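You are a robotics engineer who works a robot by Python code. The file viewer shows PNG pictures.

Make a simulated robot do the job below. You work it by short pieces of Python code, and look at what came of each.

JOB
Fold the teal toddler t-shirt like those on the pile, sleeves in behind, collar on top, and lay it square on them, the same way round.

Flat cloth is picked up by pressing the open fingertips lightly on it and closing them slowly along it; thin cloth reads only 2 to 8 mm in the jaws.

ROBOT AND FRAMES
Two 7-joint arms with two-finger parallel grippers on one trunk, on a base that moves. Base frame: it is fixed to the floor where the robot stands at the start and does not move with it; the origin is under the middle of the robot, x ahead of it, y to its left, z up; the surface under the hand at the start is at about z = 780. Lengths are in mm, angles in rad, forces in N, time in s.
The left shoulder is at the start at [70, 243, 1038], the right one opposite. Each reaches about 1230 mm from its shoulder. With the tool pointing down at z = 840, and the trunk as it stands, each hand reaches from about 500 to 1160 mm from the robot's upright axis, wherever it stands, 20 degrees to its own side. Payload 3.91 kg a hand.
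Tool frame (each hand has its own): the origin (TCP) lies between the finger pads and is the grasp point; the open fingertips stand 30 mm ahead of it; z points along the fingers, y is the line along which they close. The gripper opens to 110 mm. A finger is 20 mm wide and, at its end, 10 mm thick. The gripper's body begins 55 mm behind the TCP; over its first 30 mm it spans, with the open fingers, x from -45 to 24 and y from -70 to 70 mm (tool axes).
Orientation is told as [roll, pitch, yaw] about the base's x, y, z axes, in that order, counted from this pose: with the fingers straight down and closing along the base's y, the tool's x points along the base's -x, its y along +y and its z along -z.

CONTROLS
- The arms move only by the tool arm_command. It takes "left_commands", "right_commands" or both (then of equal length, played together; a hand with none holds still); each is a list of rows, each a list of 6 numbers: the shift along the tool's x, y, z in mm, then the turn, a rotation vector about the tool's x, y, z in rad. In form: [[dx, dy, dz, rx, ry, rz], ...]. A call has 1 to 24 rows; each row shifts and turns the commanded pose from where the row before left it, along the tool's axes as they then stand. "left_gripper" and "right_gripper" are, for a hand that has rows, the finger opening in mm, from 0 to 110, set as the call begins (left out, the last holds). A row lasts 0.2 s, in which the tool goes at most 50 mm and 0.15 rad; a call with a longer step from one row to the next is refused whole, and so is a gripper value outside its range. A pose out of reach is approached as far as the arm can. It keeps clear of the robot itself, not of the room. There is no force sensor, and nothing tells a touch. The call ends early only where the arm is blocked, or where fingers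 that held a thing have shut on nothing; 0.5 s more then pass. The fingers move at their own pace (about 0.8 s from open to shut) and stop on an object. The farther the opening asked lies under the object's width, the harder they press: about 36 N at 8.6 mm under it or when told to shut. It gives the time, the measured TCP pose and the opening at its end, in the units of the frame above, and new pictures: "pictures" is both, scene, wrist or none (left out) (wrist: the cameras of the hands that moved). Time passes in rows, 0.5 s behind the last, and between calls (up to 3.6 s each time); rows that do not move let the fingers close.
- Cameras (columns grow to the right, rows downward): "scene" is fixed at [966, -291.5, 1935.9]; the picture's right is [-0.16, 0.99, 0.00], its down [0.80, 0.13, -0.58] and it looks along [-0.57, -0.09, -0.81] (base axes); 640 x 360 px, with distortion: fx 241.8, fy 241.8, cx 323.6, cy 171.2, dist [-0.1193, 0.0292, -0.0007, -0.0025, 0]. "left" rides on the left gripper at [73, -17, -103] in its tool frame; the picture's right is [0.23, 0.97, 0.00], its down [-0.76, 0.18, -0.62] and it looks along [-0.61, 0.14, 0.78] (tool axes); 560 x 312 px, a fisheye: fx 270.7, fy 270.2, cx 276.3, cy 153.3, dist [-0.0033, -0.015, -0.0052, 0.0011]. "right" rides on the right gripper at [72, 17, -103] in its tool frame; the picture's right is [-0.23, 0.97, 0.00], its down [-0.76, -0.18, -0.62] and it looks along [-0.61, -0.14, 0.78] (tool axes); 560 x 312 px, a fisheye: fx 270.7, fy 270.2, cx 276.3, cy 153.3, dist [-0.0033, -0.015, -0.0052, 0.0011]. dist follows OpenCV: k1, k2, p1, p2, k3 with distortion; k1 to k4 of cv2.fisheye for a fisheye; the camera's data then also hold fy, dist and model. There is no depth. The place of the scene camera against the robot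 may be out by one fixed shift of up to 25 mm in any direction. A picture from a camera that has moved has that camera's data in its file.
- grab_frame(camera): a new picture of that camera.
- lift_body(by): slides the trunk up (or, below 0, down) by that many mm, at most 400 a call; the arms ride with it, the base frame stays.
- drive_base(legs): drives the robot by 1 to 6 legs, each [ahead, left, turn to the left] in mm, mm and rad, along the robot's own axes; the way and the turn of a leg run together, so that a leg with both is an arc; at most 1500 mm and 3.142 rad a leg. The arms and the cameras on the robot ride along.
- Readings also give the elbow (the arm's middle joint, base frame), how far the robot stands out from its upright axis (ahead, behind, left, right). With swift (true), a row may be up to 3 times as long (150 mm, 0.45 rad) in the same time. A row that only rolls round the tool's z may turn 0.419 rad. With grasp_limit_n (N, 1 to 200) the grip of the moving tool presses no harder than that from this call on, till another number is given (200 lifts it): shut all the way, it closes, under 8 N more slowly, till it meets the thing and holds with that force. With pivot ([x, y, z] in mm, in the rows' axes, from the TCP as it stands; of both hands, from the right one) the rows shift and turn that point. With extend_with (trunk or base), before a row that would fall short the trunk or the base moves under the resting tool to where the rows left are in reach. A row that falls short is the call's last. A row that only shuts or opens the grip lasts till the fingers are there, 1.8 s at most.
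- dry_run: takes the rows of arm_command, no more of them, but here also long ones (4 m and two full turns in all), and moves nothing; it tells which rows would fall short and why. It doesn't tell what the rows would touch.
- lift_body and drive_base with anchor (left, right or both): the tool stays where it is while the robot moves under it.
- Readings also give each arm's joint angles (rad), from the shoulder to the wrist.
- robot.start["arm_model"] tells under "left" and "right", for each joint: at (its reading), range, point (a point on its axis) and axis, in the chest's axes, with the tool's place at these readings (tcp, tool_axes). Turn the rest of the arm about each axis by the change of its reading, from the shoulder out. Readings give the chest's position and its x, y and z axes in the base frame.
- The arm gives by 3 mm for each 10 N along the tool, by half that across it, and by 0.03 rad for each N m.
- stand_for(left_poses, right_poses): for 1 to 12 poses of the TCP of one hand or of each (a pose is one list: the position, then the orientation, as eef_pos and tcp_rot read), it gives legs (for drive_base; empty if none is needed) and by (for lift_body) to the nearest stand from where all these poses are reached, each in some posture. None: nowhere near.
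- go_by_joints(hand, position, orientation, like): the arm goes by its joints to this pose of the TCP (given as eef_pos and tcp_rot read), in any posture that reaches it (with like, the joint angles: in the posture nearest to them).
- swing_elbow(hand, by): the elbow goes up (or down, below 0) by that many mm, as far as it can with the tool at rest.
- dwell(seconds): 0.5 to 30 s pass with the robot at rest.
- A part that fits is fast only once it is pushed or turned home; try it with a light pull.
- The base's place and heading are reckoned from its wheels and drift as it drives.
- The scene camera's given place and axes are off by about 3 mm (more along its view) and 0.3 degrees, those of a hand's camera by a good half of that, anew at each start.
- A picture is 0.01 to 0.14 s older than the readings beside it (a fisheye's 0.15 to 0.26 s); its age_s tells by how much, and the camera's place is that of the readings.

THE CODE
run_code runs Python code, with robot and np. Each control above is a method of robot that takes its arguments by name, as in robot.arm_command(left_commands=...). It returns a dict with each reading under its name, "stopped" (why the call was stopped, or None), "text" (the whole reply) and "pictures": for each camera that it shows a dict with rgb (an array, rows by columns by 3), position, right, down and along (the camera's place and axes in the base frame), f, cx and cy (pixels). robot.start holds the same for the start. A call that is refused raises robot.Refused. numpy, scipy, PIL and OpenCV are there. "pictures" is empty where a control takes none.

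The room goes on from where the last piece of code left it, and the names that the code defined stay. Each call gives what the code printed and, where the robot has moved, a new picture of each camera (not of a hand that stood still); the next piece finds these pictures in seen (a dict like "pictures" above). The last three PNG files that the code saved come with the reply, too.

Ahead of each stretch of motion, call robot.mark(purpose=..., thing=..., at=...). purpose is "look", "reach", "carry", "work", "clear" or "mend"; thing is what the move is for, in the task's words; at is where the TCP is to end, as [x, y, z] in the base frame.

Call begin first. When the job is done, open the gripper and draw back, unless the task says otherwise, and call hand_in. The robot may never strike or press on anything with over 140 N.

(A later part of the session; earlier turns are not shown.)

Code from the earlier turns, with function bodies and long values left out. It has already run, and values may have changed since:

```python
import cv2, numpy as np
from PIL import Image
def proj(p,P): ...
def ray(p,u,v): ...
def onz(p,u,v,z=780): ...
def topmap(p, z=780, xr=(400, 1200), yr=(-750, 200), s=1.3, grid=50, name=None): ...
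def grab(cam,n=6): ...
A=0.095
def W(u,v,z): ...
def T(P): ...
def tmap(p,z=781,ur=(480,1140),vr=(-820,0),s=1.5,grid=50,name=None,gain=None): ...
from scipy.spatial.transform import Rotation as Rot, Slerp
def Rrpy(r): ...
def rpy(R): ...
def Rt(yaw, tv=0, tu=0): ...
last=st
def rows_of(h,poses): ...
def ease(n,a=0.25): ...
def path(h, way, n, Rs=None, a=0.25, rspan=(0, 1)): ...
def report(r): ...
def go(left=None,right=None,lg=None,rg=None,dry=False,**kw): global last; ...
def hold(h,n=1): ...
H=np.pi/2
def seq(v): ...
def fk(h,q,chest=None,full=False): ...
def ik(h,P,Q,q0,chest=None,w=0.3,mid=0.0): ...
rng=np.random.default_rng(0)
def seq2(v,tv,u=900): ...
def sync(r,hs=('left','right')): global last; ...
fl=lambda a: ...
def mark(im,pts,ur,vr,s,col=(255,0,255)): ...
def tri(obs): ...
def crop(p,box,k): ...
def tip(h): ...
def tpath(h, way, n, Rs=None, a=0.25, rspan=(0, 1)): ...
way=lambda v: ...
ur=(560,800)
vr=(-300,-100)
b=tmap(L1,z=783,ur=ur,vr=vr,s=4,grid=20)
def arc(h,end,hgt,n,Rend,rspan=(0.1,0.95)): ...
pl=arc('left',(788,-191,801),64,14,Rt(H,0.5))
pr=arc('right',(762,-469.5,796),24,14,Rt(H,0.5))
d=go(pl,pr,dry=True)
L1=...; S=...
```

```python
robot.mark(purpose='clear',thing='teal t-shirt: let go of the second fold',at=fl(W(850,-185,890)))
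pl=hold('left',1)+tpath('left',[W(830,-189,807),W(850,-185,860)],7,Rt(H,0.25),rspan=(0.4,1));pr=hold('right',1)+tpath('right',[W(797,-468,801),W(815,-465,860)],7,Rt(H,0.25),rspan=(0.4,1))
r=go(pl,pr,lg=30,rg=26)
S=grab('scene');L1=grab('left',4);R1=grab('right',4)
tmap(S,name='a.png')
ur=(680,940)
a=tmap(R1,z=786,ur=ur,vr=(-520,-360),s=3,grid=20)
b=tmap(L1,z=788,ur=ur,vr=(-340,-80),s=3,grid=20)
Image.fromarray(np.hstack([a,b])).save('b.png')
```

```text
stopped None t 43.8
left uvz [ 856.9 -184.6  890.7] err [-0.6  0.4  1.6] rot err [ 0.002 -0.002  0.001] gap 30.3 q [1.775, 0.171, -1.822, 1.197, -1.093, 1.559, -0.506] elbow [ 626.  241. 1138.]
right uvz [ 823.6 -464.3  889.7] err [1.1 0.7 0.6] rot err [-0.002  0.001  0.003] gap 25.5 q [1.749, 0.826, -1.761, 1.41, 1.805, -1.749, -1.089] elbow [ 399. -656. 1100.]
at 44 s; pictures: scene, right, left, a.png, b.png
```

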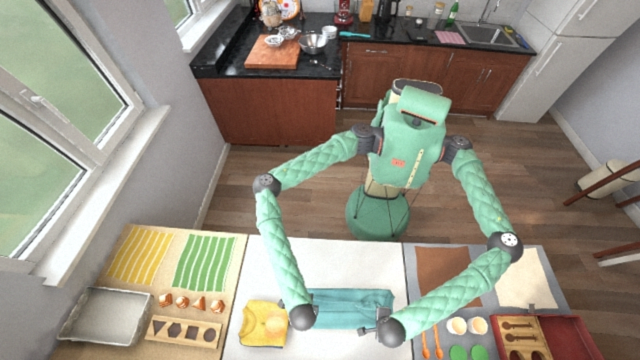

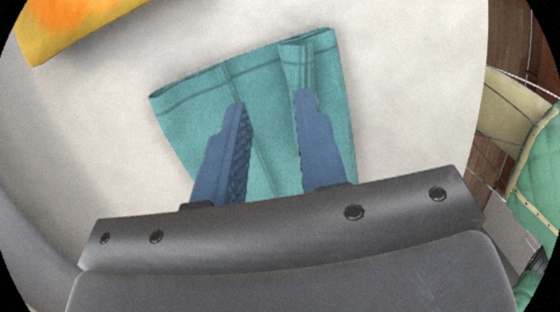

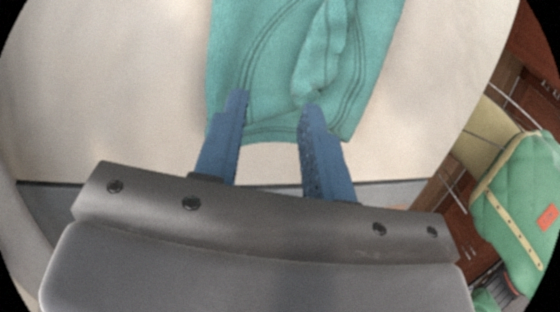

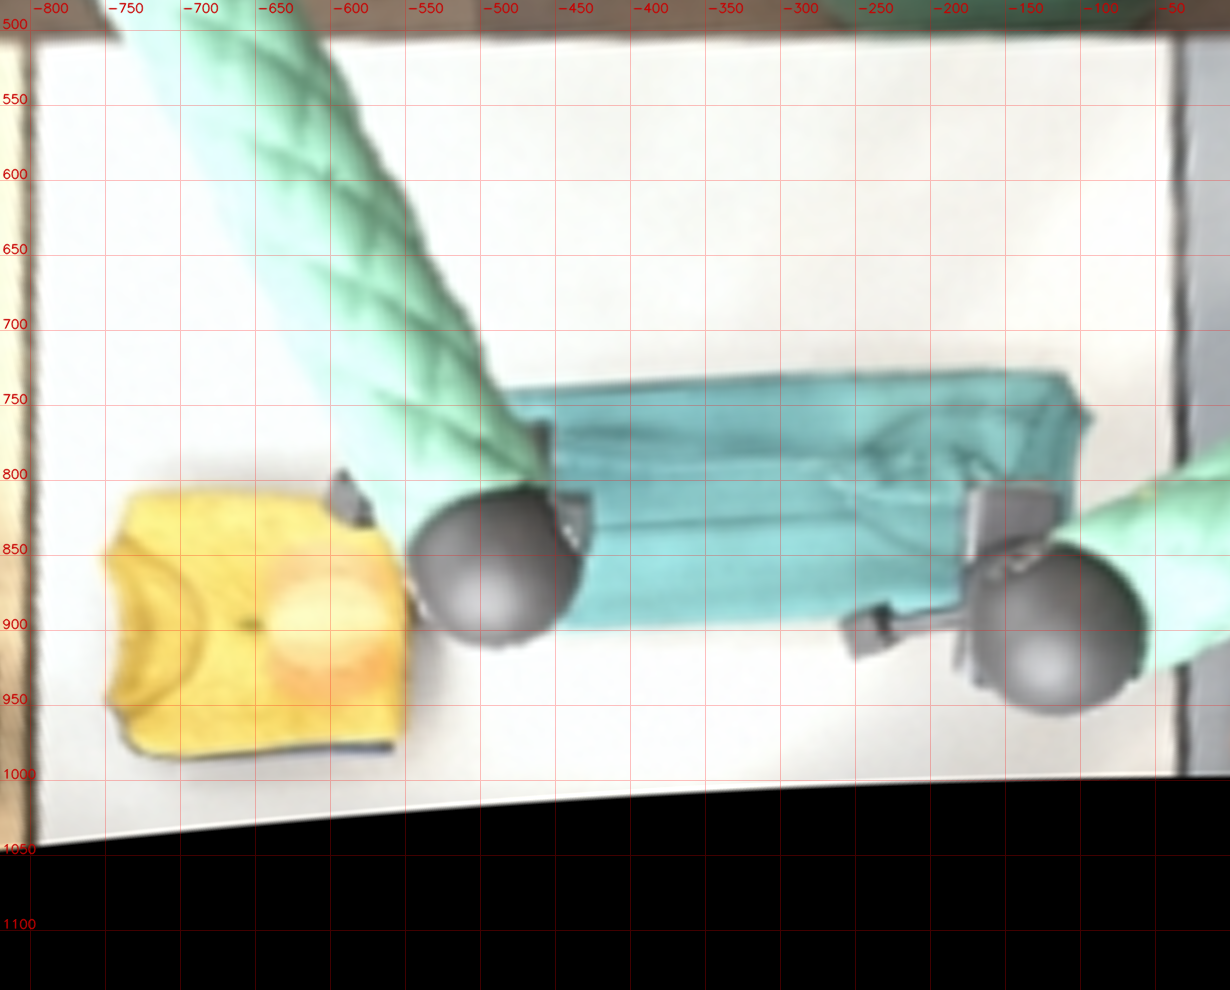

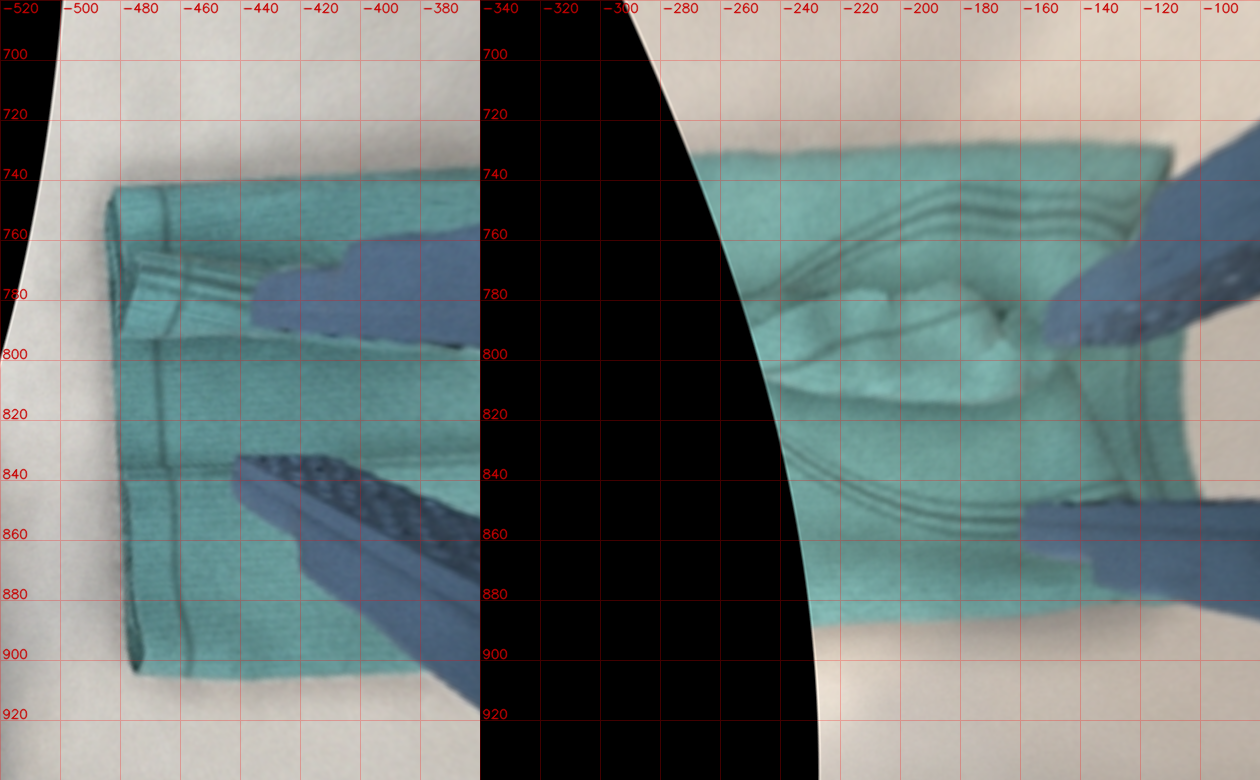

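```python
Image.fromarray(np.hstack([crop(R1,(250,15,350,135),6),crop(L1,(270,0,390,120),6)])).save('b.png')
def chest_at(ub,vb,hd,z=1035):
    Rz=Rot.from_euler('z',A+hd).as_matrix()
    return (W(ub,vb,z)+Rz@np.array([19.,0,-6]),Rz)
def segd(a,b,c,d):
    t=np.linspace(0,1,25)[:,None]; P=a+(b-a)*t; Q=c+(d-c)*t
    return np.linalg.norm(P[:,None]-Q[None],axis=2).min()
def tp(u,v,z,R): return (W(u,v,z)-30*R[:,2],R)
def evalstand(ub,vb,hd,tn=0.0,tf=0.0,verbose=False):
    ch=chest_at(ub,vb,hd); ql=np.array([1.8,0.3,-1.8,1.3,-1.3,1.4,1.2]); qr=np.array([1.7,0.9,-1.7,1.6,1.6,-1.5,0.6]); out=[]
    for (uc,v,z,tu) in [(820,-455,783,0),(812,-290,950,-0.2),(803,-130,800,-0.5),(812,-300,790,0),(897,-750,1010,0),(897,-570,825,-0.5)]:
        Pl=tp(uc+60,v,z,Rt(np.pi,tf,tu)); Pr=tp(uc-60,v,z,Rt(0,-tn,tu))
        ql,el=ik('left',*Pl,ql,ch,mid=2); qr,er=ik('right',*Pr,qr,ch,mid=2)
        a=fk('left',ql,ch,True)[2]; b=fk('right',qr,ch,True)[2]
        out.append((max(el,er),segd(a[3],a[5],b[3],b[5]),ql[3]))
        if verbose: print(ql.round(2),qr.round(2),np.round(out[-1],1))
    o=np.array(out); return o[:,0].max().round(1),o[:,1].round(0),o[:,2].min().round(2)
for ub,vb,hd in[(130,-300,0),(130,-350,0),(130,-280,-0.2),(130,-240,-0.35),(60,-380,0),(60,-330,-0.25)]:
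    print(ub,vb,hd,evalstand(ub,vb,hd))
evalstand(130,-280,-0.2,verbose=True)
```

```text
130 -300 0 (np.float64(32.9), array([116., 110.,  94., 113., 103., 110.]), np.float64(0.71))
130 -350 0 (np.float64(0.0), array([115., 107.,  87., 111., 100., 109.]), np.float64(0.68))
130 -280 -0.2 (np.float64(0.0), array([118., 113.,  98., 117., 105., 114.]), np.float64(0.68))
130 -240 -0.35 (np.float64(0.0), array([120., 117., 103., 118., 109., 116.]), np.float64(0.74))
60 -380 0 (np.float64(13.9), array([109.,  98.,  76., 103.,  90.,  99.]), np.float64(0.51))
60 -330 -0.25 (np.float64(0.0), array([114., 106.,  85., 110.,  98., 108.]), np.float64(0.65))
[ 1.7   0.43 -1.8   1.71 -1.47  1.39  1.46] [ 1.67  0.63 -1.75  2.05  1.6  -1.43  1.21] [  0.  118.1   1.7]
[ 1.85  0.81 -1.67  1.92 -1.3   1.42  1.3 ] [ 2.03  0.24 -1.79  1.89  1.93 -1.54  1.36] [  0.  113.5   1.9]
[ 1.33  1.21 -1.37  2.04 -1.38  1.17  0.97] [ 1.86 -0.21 -1.89  1.62  1.84 -1.69  1.52] [ 0. 98.  2.]
[ 1.69  0.72 -1.77  1.91 -1.52  1.43  1.38] [ 1.71  0.34 -1.76  1.98  1.64 -1.39  1.41] [  0.  116.5   1.9]
[ 1.86 -0.24 -1.71  0.68 -1.23  1.66  1.12] [ 1.99  0.91 -1.78  1.71  1.84 -1.67  0.59] [  0.  104.5   0.7]
[ 1.52  0.39 -1.53  1.51 -1.48  1.11  1.29] [ 1.93  0.5  -2.05  1.87  1.56 -1.64  1.08] [  0.  113.7   1.5]
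at 44 s; pictures: b.png
```

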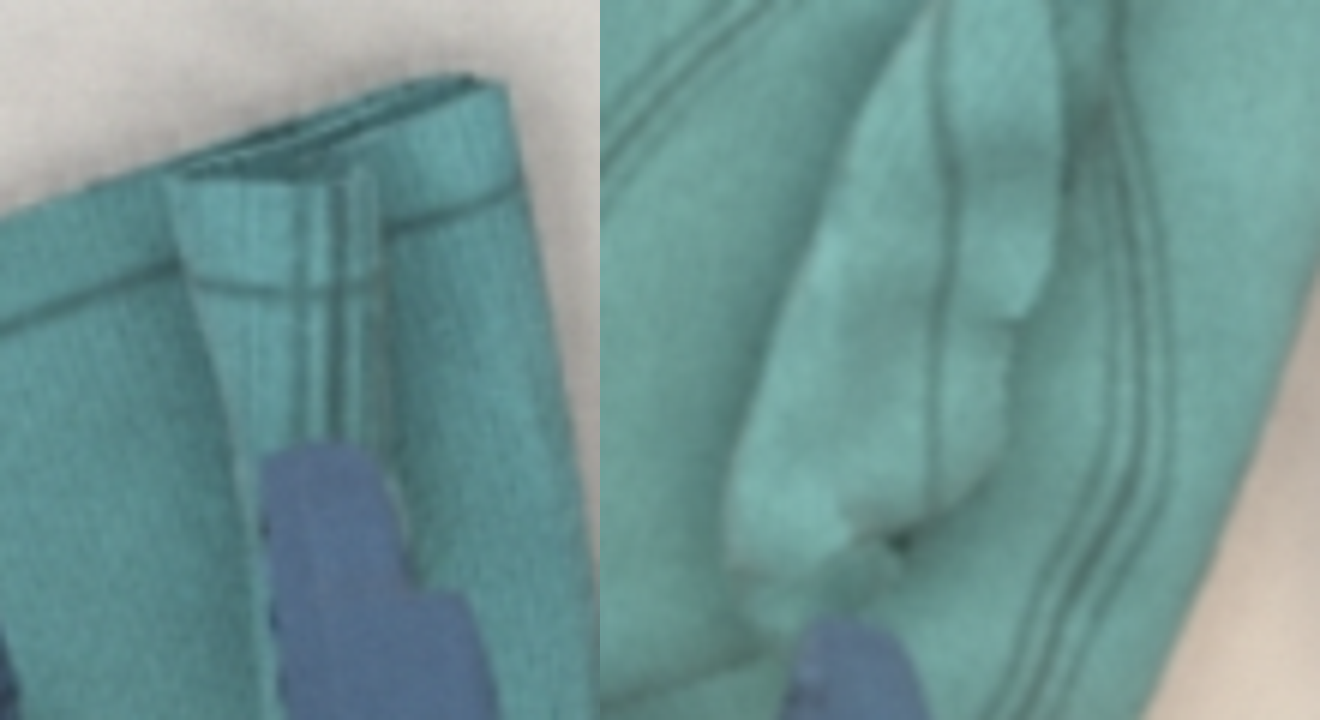

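```python
La=L1
robot.mark(purpose='reach',thing='teal t-shirt: the turned-back cuff',at=fl(W(757,-200,825)))
r=go(tpath('left',[W(790,-196,845),W(757,-200,815)],7,Rt(H)),lg=0)
Lb=grab('left',4)
def sweep_z(pa,pb,u,v,zs=np.arange(778,815,1.),half=12):
    sc=[]
    for z in zs:
        ims=[cv2.cvtColor(tmap(p,z=z,ur=(u-half,u+half),vr=(v-half,v+half),s=2,grid=0),cv2.COLOR_RGB2GRAY).astype(np.float32) for p in(pa,pb)]
        ims=[cv2.GaussianBlur(i,(0,0),1.5)-cv2.GaussianBlur(i,(0,0),8) for i in ims]
        sc.append(np.corrcoef(ims[0].ravel(),ims[1].ravel())[0,1])
    i=int(np.nanargmax(sc)); return zs[i],round(float(sc[i]),2)
for u,v in[(752,-205),(765,-225),(790,-215),(785,-195),(810,-200),(850,-195),(835,-225),(728,-220),(775,-240)]: print(u,v,sweep_z(La,Lb,u,v))
ur=(700,900);vr=(-300,-100)
Image.fromarray(np.hstack([tmap(La,z=792,ur=ur,vr=vr,s=3.3,grid=20),tmap(Lb,z=792,ur=ur,vr=vr,s=3.3,grid=20)])).save('b.png')
```

```text
stopped None t 45.6
left uvz [ 755.5 -199.4  847.3] err [-1.5  0.6  2.3] rot err [-0.005 -0.002 -0.001] gap 0.0 q [1.845, 0.229, -1.909, 1.595, -1.311, 1.288, -0.188] elbow [ 617.  274. 1171.]
right uvz [ 822.6 -464.5  889.3] err [0.2 0.5 0.2] rot err [-0.002  0.001  0.003] gap 25.5 q [1.749, 0.826, -1.761, 1.412, 1.805, -1.747, -1.089] elbow [ 399. -656. 1100.]
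752 -205 (np.float64(787.0), 0.77)
765 -225 (np.float64(788.0), 0.8)
790 -215 (np.float64(799.0), 0.63)
785 -195 (np.float64(795.0), 0.59)
810 -200 (np.float64(794.0), 0.78)
850 -195 (np.float64(783.0), 0.92)
835 -225 (np.float64(783.0), 0.43)
728 -220 (np.float64(785.0), 0.78)
775 -240 (np.float64(796.0), 0.42)
at 46 s; pictures: scene, left, b.png
```

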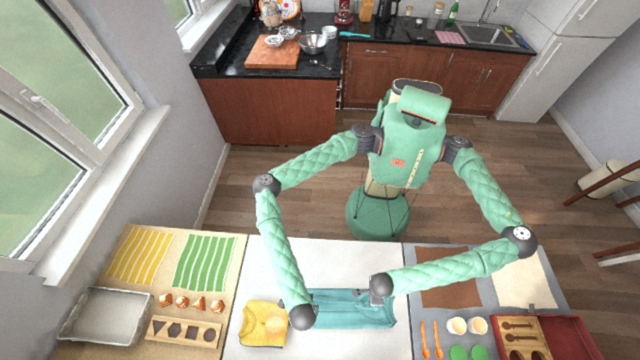

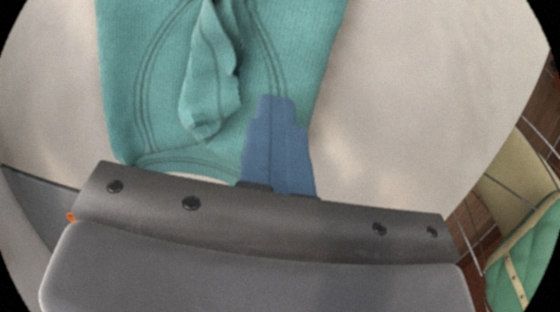

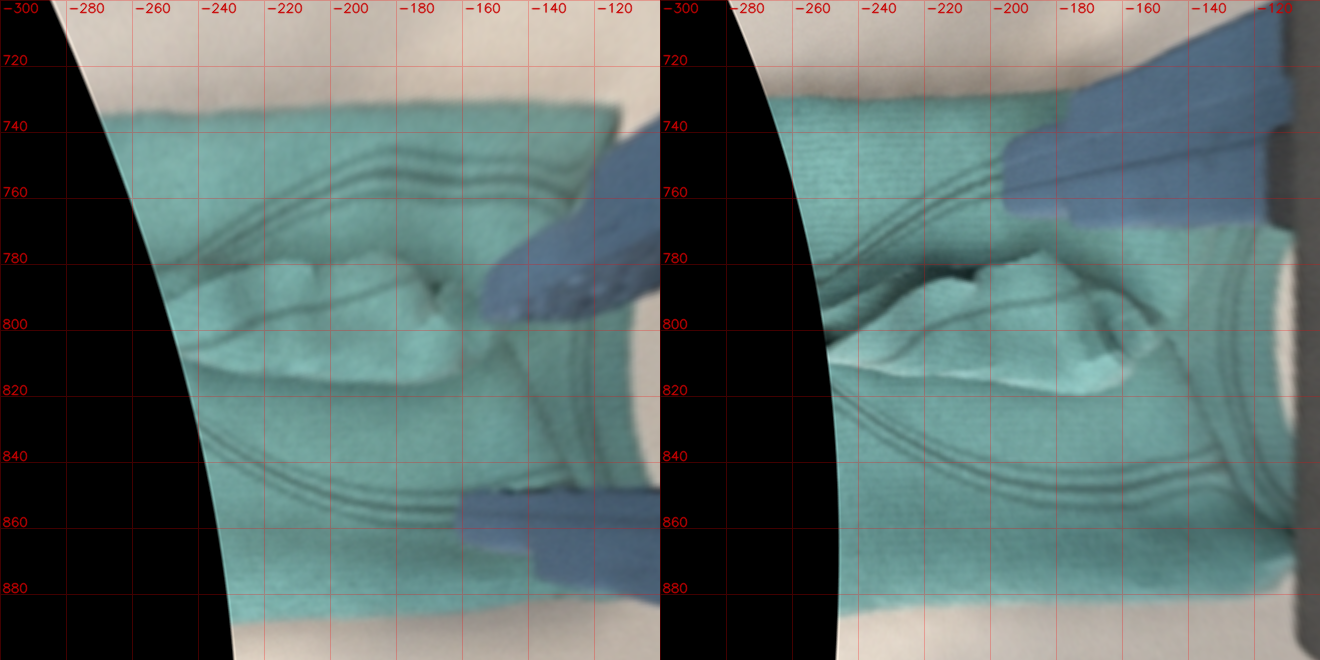

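```python
robot.mark(purpose='work',thing='teal t-shirt: stroke the cuff flat',at=fl(W(880,-210,875)))
pl=tpath('left',[W(759,-200,797),W(766,-200,790),W(800,-199,789.5),W(845,-197,789.5),W(862,-198,797),W(878,-210,845)],15,a=0.15)
r=go(pl)
Lc=grab('left',4);S=grab('scene')
Image.fromarray(np.hstack([tmap(Lc,z=789,ur=(700,920),vr=(-300,-80),s=3,grid=20),tmap(S,z=787,ur=(700,920),vr=(-300,-80),s=3,grid=20)])).save('b.png')
```

```text
stopped None t 49.0
left uvz [ 877.1 -209.2  877.3] err [-0.9  0.8  2.3] rot err [-0.005 -0.    -0.001] gap 0.0 q [1.808, 0.145, -1.88, 1.244, -1.262, 1.382, -0.44] elbow [ 622.  228. 1154.]
right uvz [ 822.7 -464.4  889.3] err [0.2 0.6 0.2] rot err [-0.002  0.001  0.003] gap 25.5 q [1.749, 0.827, -1.761, 1.414, 1.805, -1.749, -1.087] elbow [ 398. -657. 1101.]
at 49 s; pictures: scene, left, b.png
```

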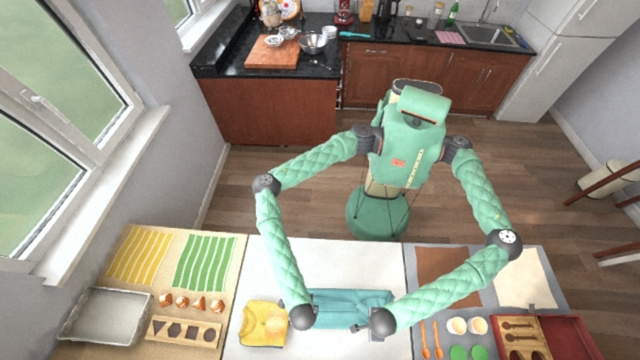

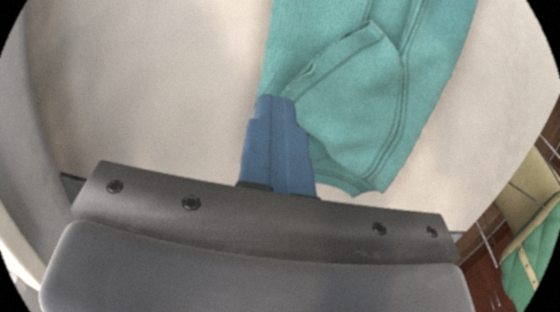

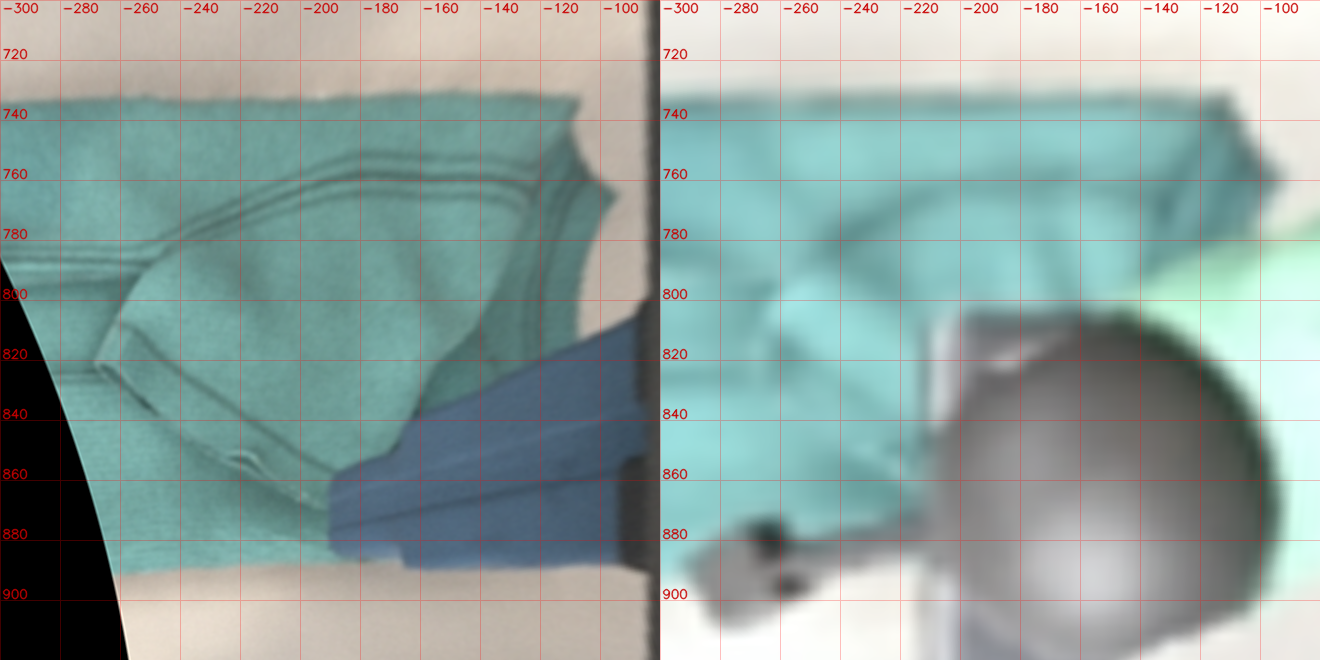

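```python
print(evalstand(125,-285,-0.22),evalstand(125,-285,-0.22,tn=0.15))
b=np.array(last['robot x, y, heading']); tgt=W(125,-285,0)[:2]; th=A-0.22-b[2]
c,s=np.cos(-b[2]-th/2),np.sin(-b[2]-th/2); d=tgt-b[:2]
leg=np.array([c*d[0]-s*d[1],s*d[0]+c*d[1]])/np.sinc(th/2/np.pi); print(leg,th)
Sb=grab('scene'); Rb=grab('right',4); Lb=grab('left',4)
robot.mark(purpose='reach',thing='teal t-shirt: hem corners (stand for the last fold and the pile)',at=fl(W(762,-450,815)))
r=robot.drive_base(legs=[[float(leg[0]),float(leg[1]),float(th)]],anchor='both')
print(r['text']); report(r); sync(r)
Ra=grab('right',4);La=grab('left',4)
ur=(680,1000);vr=(-640,-340)
Image.fromarray(np.hstack([tmap(Rb,z=786,ur=ur,vr=vr,s=2.2,grid=20),tmap(Ra,z=786,ur=ur,vr=vr,s=2.2,grid=20)])).save('a.png')
```

```text
(np.float64(0.0), array([118., 113.,  97., 116., 105., 114.]), np.float64(0.72)) (np.float64(0.0), array([151., 145., 124., 148., 134., 145.]), np.float64(0.72))
[ 170.2039158  -262.03621886] -0.124
clock: 56.1
left_eef_pos: [894.0, -115.8, 877.3]
left_tcp_rot: [0.003, 0.0, 1.665]
left_finger_gap: 0.0
left_joint angles: [1.977, 0.874, -2.007, 1.974, -1.384, 1.363, -0.33]
left_elbow: [648.0, 315.0, 1171.0]
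right_eef_pos: [864.4, -374.5, 889.5]
right_tcp_rot: [0.253, 0.005, 1.667]
right_finger_gap: 25.5
right_joint angles: [1.742, 0.503, -1.707, 1.756, 1.913, -1.625, -0.555]
right_elbow: [648.0, -800.0, 1116.0]
trunk travel left (down, up): [-482.0, 458.0]
robot x, y, heading: [154.8, -262.1, -0.121]
stands out: [830.0, 270.0, 730.0, 550.0]
chest position: [165.4, -264.4, 1036.7]
chest axes: [[0.9925, -0.1222, -0.0103], [0.1222, 0.9925, -0.0017], [0.0104, 0.0004, 0.9999]]
stopped None t 56.1
left uvz [ 879.  -200.1  877.3] err [1.  9.9 2.3] rot err [-0.     0.003 -0.001] gap 0.0 q [1.977, 0.874, -2.007, 1.974, -1.384, 1.363, -0.33] elbow [ 675.  252. 1171.]
right uvz [ 825.  -454.8  889.5] err [ 2.6 10.2  0.4] rot err [-0.005  0.003  0.001] gap 25.5 q [1.742, 0.503, -1.707, 1.756, 1.913, -1.625, -0.555] elbow [ 569. -858. 1116.]
at 56 s; pictures: scene, right, left, a.png
```

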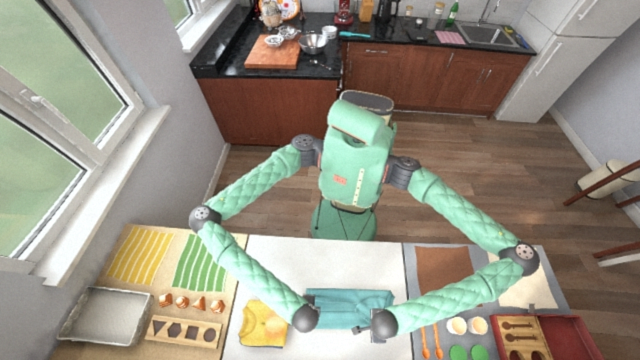

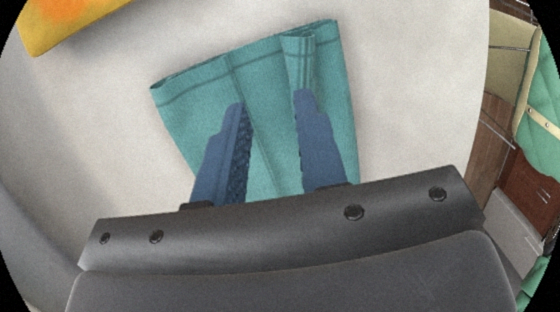

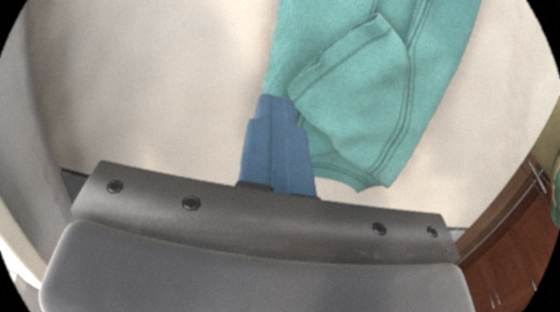

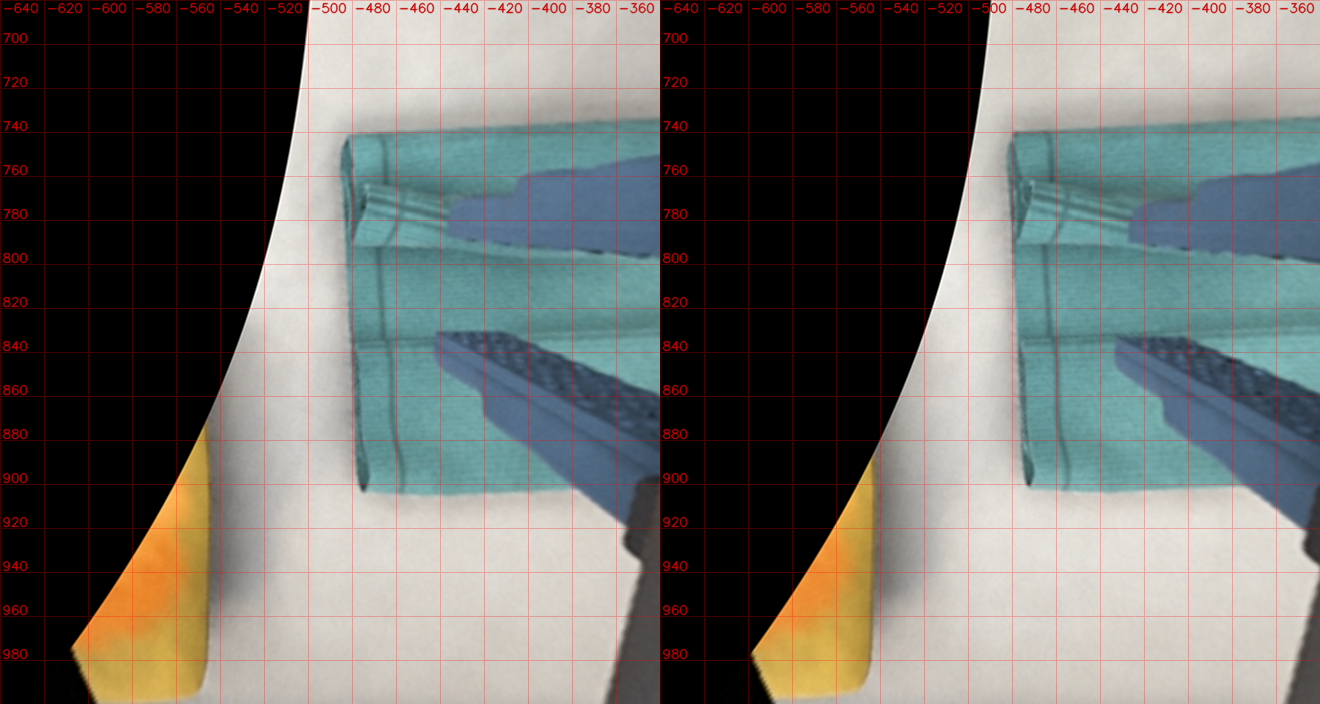

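```python
print(robot.grab_frame(camera='scene')['pictures']['scene']['position'])
SH=np.array([-14.3,-16.3,0.])+W(-1.5,2.7,0)
YW=0.045
pl=tpath('left',[W(888,-330,850),W(882,-430,832),W(881,-445,808)],17,Rt(np.pi+YW),rspan=(0,0.85))
pr=tpath('right',[W(775,-452,850),W(758,-451,808)],17,Rt(YW),rspan=(0,0.9))
go(pl,pr,dry=True)
def sq(side,tn):
    out=[]
    for (uc,v,z,tu,k) in [(820,-448,808,0,0),(820,-448,785,0,0),(812,-300,930,0,1),(806,-160,797,0,1),(806,-100,797,0,1),(812,-300,830,0,0),(812,-300,785,0,0),(830,-330,1000,0,1),(897,-755,1020,0,1),(897,-570,825,-0.4,1)]:
        out.append(tp(uc+61,v,z,Rt(np.pi+YW,0,tu)) if side=='left' else tp(uc-61,v,z,Rt(YW,-tn*k,tu)))
    return out
for tn in(0,0.15): go(pl[8::2][:5]+sq('left',tn),pr[8::2][:5]+sq('right',tn),dry=True)
```

```text
[ 966.  -291.5 1935.9]
left max step 18.8 0.137
right max step 7.1 0.123
every row is in reach
left max step 430.7 1.02
right max step 430.7 0.919
every row is in reach
left max step 430.7 1.02
right max step 430.7 0.919
every row is in reach
at 56 s; pictures: scene
```

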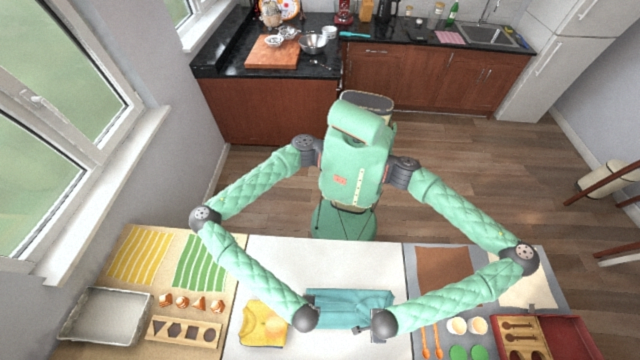

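```python
from scipy.spatial import cKDTree
def hand_pts(h):
    g=np.stack(np.meshgrid(np.linspace(-48,26,8),np.linspace(-72,72,13),np.linspace(-130,-55,6)),-1).reshape(-1,3)
    d=rng.normal(size=(200,3)); d/=np.linalg.norm(d,axis=1)[:,None]
    return np.vstack([g,np.array([76,-17 if h=='left' else 17,-106])+22*d,np.array([0,0,-190])+50*d])
HP={h:hand_pts(h) for h in('left','right')}
def clear(pl,pr):
    return [int(cKDTree(HP['left']@a[1].T+a[0]).query(HP['right']@b[1].T+b[0])[0].min()) for a,b in zip(pl,pr)]
c=clear(pl,pr); print(c)
if min(c)>15:
    robot.mark(purpose='reach',thing='teal t-shirt: both hem corners',at=fl(W(758,-451,815)))
    r=go(pl,pr,lg=44,rg=44)
    S=grab('scene');L1=grab('left',4);R1=grab('right',4)
    tmap(S,name='a.png')
    ur=(700,940);vr=(-560,-340)
    a=tmap(R1,z=786,ur=ur,vr=vr,s=3,grid=20); mark(a,[(759,-473),(757,-429)],ur,vr,3)
    b=tmap(L1,z=786,ur=ur,vr=vr,s=3,grid=20); mark(b,[(882,-467),(880,-423)],ur,vr,3)
    Image.fromarray(np.hstack([a,b])).save('b.png')
```

```text
[106, 103, 99, 97, 82, 64, 52, 38, 20, 11, 5, 6, 17, 26, 27, 26, 26]
at 56 s; pictures: none, as the robot has not moved
```

```python
pl=tpath('left',[W(900,-320,850),W(892,-425,834),W(881,-445,808)],19,Rt(np.pi+YW),rspan=(0,0.8))
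pr=tpath('right',[W(775,-452,850),W(758,-451,812)],15,Rt(YW),a=0.15)+[tp(758,-451,z,Rt(YW)) for z in(811,810,809,808)]
c=clear(pl,pr); print(c)
d=go(pl,pr,dry=True)
mx=max(np.linalg.norm(np.array(rows_of(h,p))[:,3:],axis=1).max() for h,p in(('left',pl),('right',pr)))
if min(c)>20 and mx<0.15 and 'every row' in d['text']:
    robot.mark(purpose='reach',thing='teal t-shirt: both hem corners',at=fl(W(758,-451,815)))
    r=go(pl,pr,lg=44,rg=44)
    S=grab('scene');L1=grab('left',4);R1=grab('right',4)
    tmap(S,name='a.png')
    ur=(700,940);vr=(-560,-340)
    a=tmap(R1,z=786,ur=ur,vr=vr,s=3,grid=20); mark(a,[(759,-473),(757,-429)],ur,vr,3)
    b=tmap(L1,z=786,ur=ur,vr=vr,s=3,grid=20); mark(b,[(882,-467),(880,-423)],ur,vr,3)
    Image.fromarray(np.hstack([a,b])).save('b.png')
```

```text
[107, 108, 108, 110, 96, 81, 71, 62, 44, 30, 23, 23, 28, 37, 40, 35, 31, 28, 26]
left max step 17.0 0.13
right max step 7.0 0.115
every row is in reach
stopped None t 60.2
left uvz [ 880.7 -446.3  837.4] err [-0.3 -1.3 -0.6] rot err [-0.     0.002  0.002] gap 44.1 q [1.937, 0.401, -2.051, 1.731, -1.279, 1.203, 1.459] elbow [ 760.   16. 1204.]
right uvz [ 757.  -453.1  837.5] err [-1.  -2.1 -0.5] rot err [ 0.002  0.002 -0.   ] gap 43.5 q [1.829, 0.581, -1.871, 2.044, 1.688, -1.335, 1.155] elbow [ 535. -890. 1147.]
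at 60 s; pictures: scene, right, left, a.png, b.png
```

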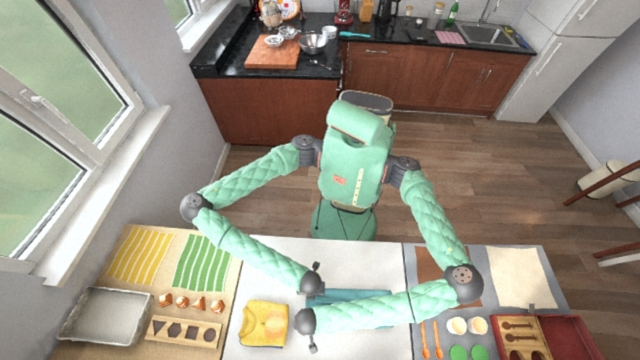

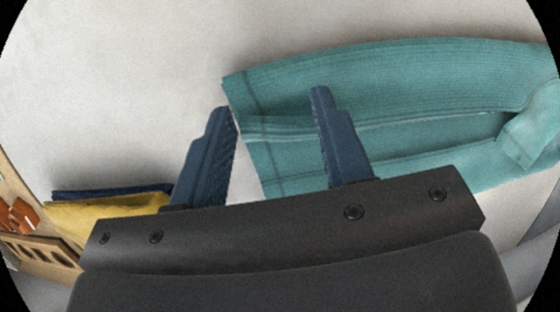

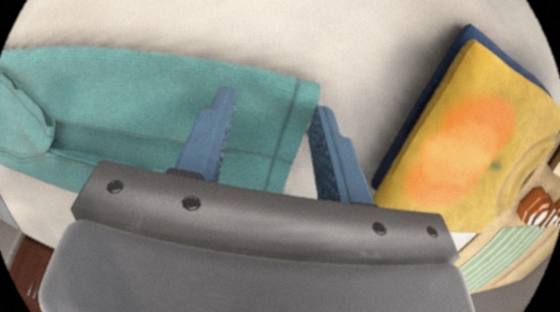

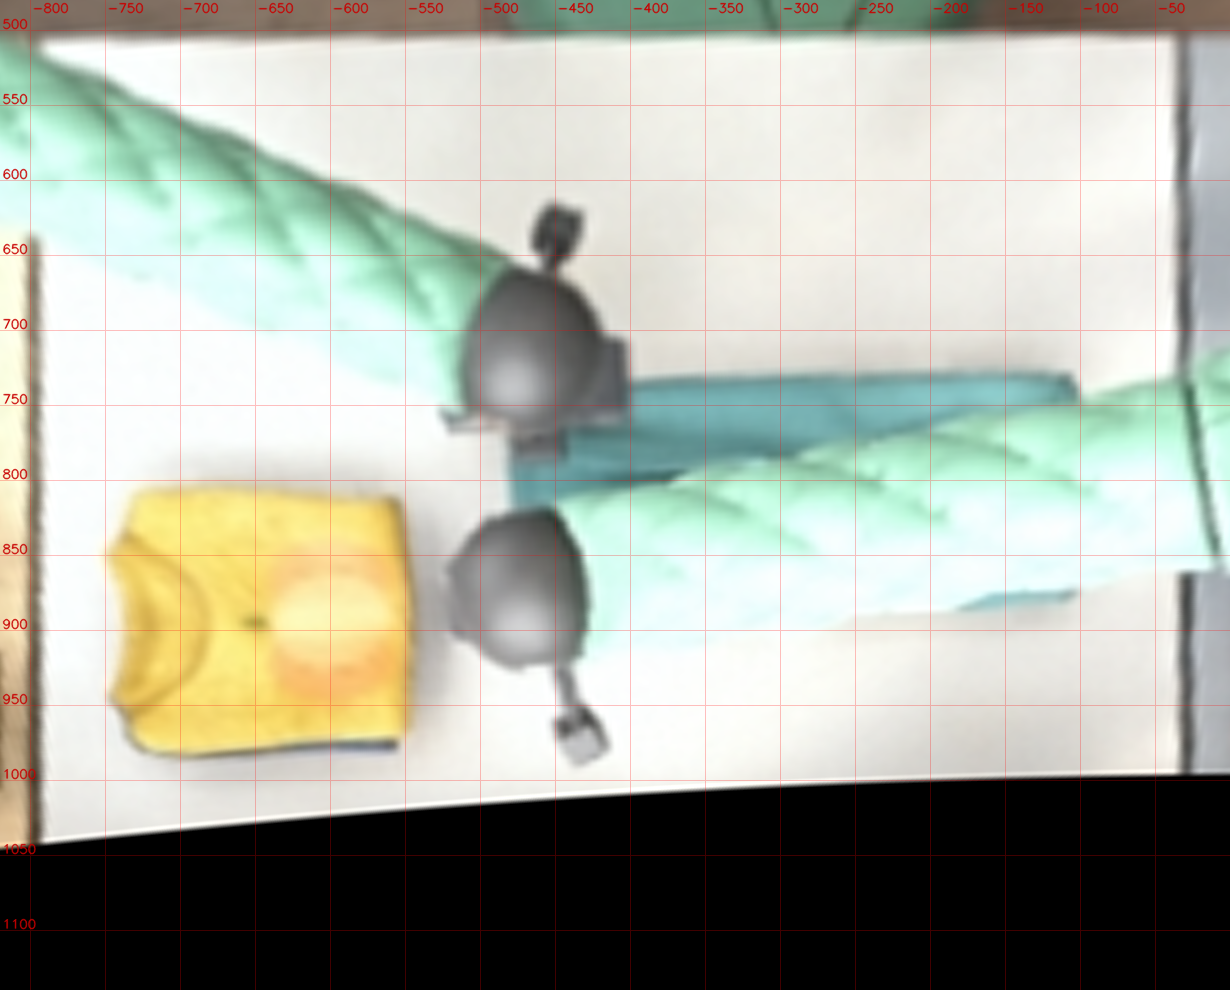

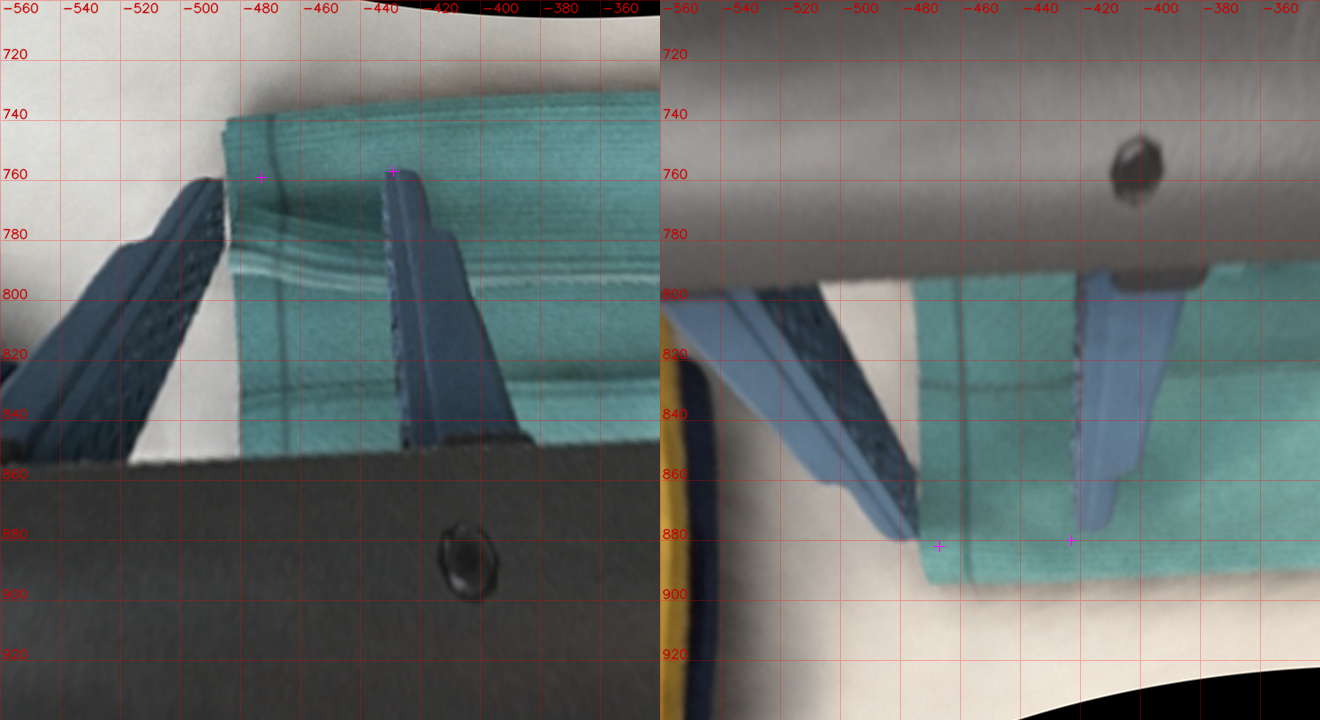

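```python
r=go(path('left',[W(878,-441,812)],4),path('right',[W(758,-450,812)],4))
robot.mark(purpose='work',thing='teal t-shirt: pinch both hem corners',at=fl(W(758,-451,814)))
r=go(hold('left'),hold('right'),lg=0,rg=0,grasp_limit_n=25)
S=grab('scene');L1=grab('left',4);R1=grab('right',4)
tmap(S,name='a.png')
Image.fromarray(np.hstack([crop(R1,(200,30,340,150),5),crop(L1,(210,30,350,150),5)])).save('b.png')
```

```text
stopped None t 61.5
left uvz [ 877.7 -442.5  814.4] err [-0.3 -1.5  2.4] rot err [-0.003 -0.     0.002] gap 44.1 q [1.92, 0.4, -2.077, 1.74, -1.302, 1.166, 1.47] elbow [ 763.   15. 1196.]
right uvz [ 757.1 -451.3  815.3] err [-0.9 -1.3  3.3] rot err [-0.002 -0.    -0.   ] gap 43.5 q [1.81, 0.571, -1.897, 2.039, 1.655, -1.307, 1.164] elbow [ 540. -886. 1138.]
stopped None t 63.4
left uvz [ 877.7 -442.1  814.8] err [-0.3 -1.1  2.8] rot err [-0.002 -0.002  0.002] gap 6.3 q [1.922, 0.4, -2.075, 1.74, -1.302, 1.168, 1.47] elbow [ 763.   15. 1196.]
right uvz [ 757.1 -450.7  815. ] err [-0.9 -0.7  3. ] rot err [ 0.006 -0.003  0.003] gap 6.6 q [1.806, 0.574, -1.894, 2.04, 1.653, -1.304, 1.159] elbow [ 540. -888. 1137.]
at 63 s; pictures: scene, right, left, a.png, b.png
```

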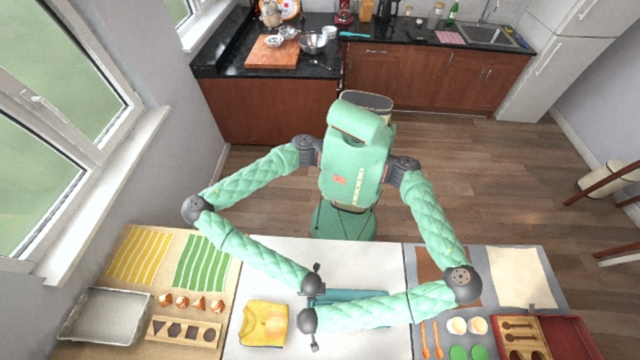

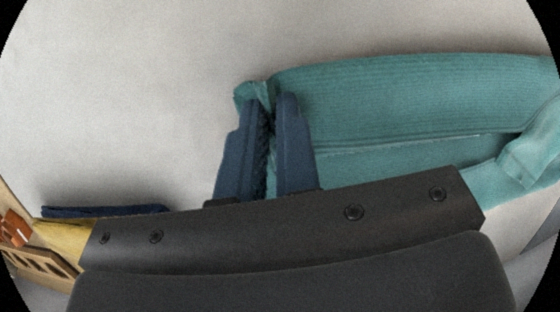

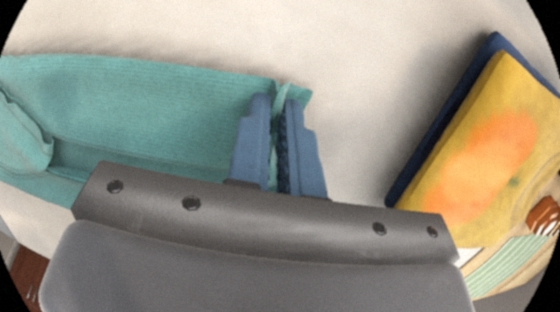

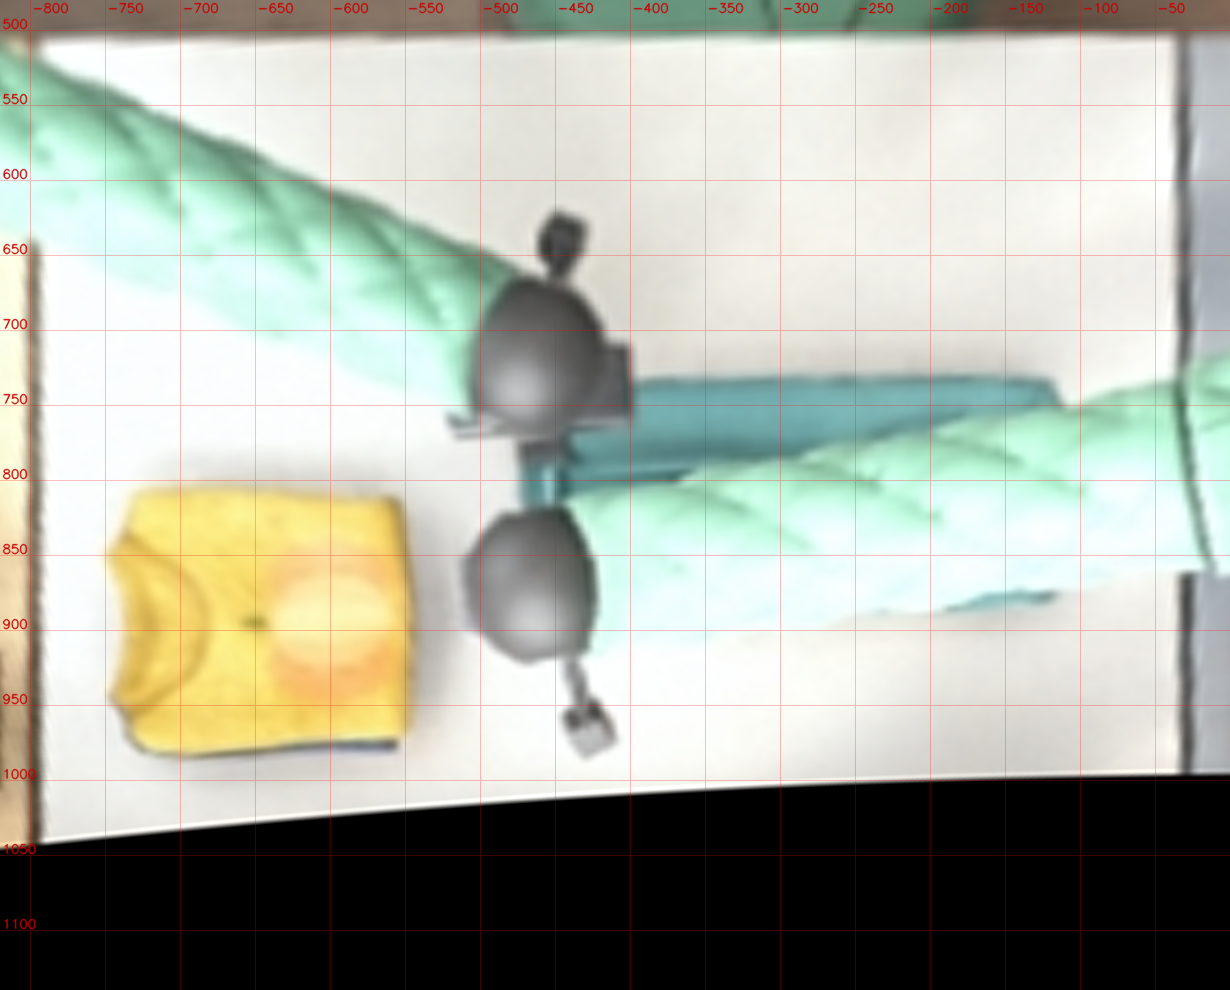

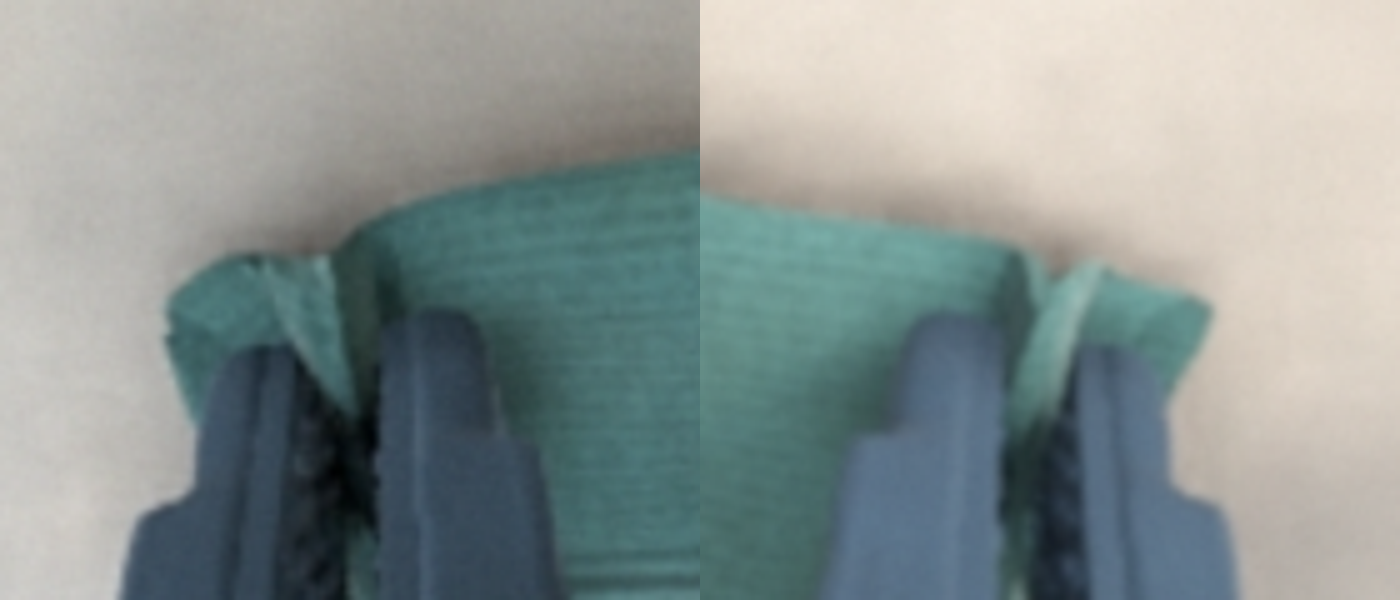

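```python
pl=arc('left',(868,-148,802),112,20,Rt(np.pi+YW)); pr=arc('right',(748,-157,802),112,20,Rt(YW))
print(clear(pl,pr))
d=go(pl,pr,dry=True)
if 'every row' in d['text']:
    robot.mark(purpose='work',thing='teal t-shirt: fold the hem up to the collar',at=fl(pr[-1][0]))
    r=go(pl,pr)
    S=grab('scene');L1=grab('left',4);R1=grab('right',4)
    tmap(S,name='a.png')
    ur=(700,920);vr=(-330,-70)
    Image.fromarray(np.hstack([tmap(R1,z=790,ur=ur,vr=vr,s=2.6,grid=20),tmap(L1,z=790,ur=ur,vr=vr,s=2.6,grid=20)])).save('b.png')
```

```text
[23, 23, 23, 23, 23, 23, 23, 23, 23, 23, 23, 23, 23, 23, 23, 23, 23, 23, 23, 23]
left max step 24.9 0.0
right max step 24.9 0.0
every row is in reach
stopped None t 68.5
left uvz [ 868.  -150.1  831.6] err [-0.  -2.1 -0.4] rot err [0.004 0.003 0.002] gap 6.3 q [2.049, 0.925, -2.185, 2.023, -1.414, 1.257, 1.25] elbow [ 651.  278. 1180.]
right uvz [ 747.1 -159.7  831.6] err [-0.9 -2.7 -0.4] rot err [ 0.005 -0.001  0.003] gap 6.6 q [1.812, 0.058, -1.815, 1.822, 1.744, -1.286, 1.445] elbow [ 661. -640. 1158.]
at 69 s; pictures: scene, right, left, a.png, b.png
```

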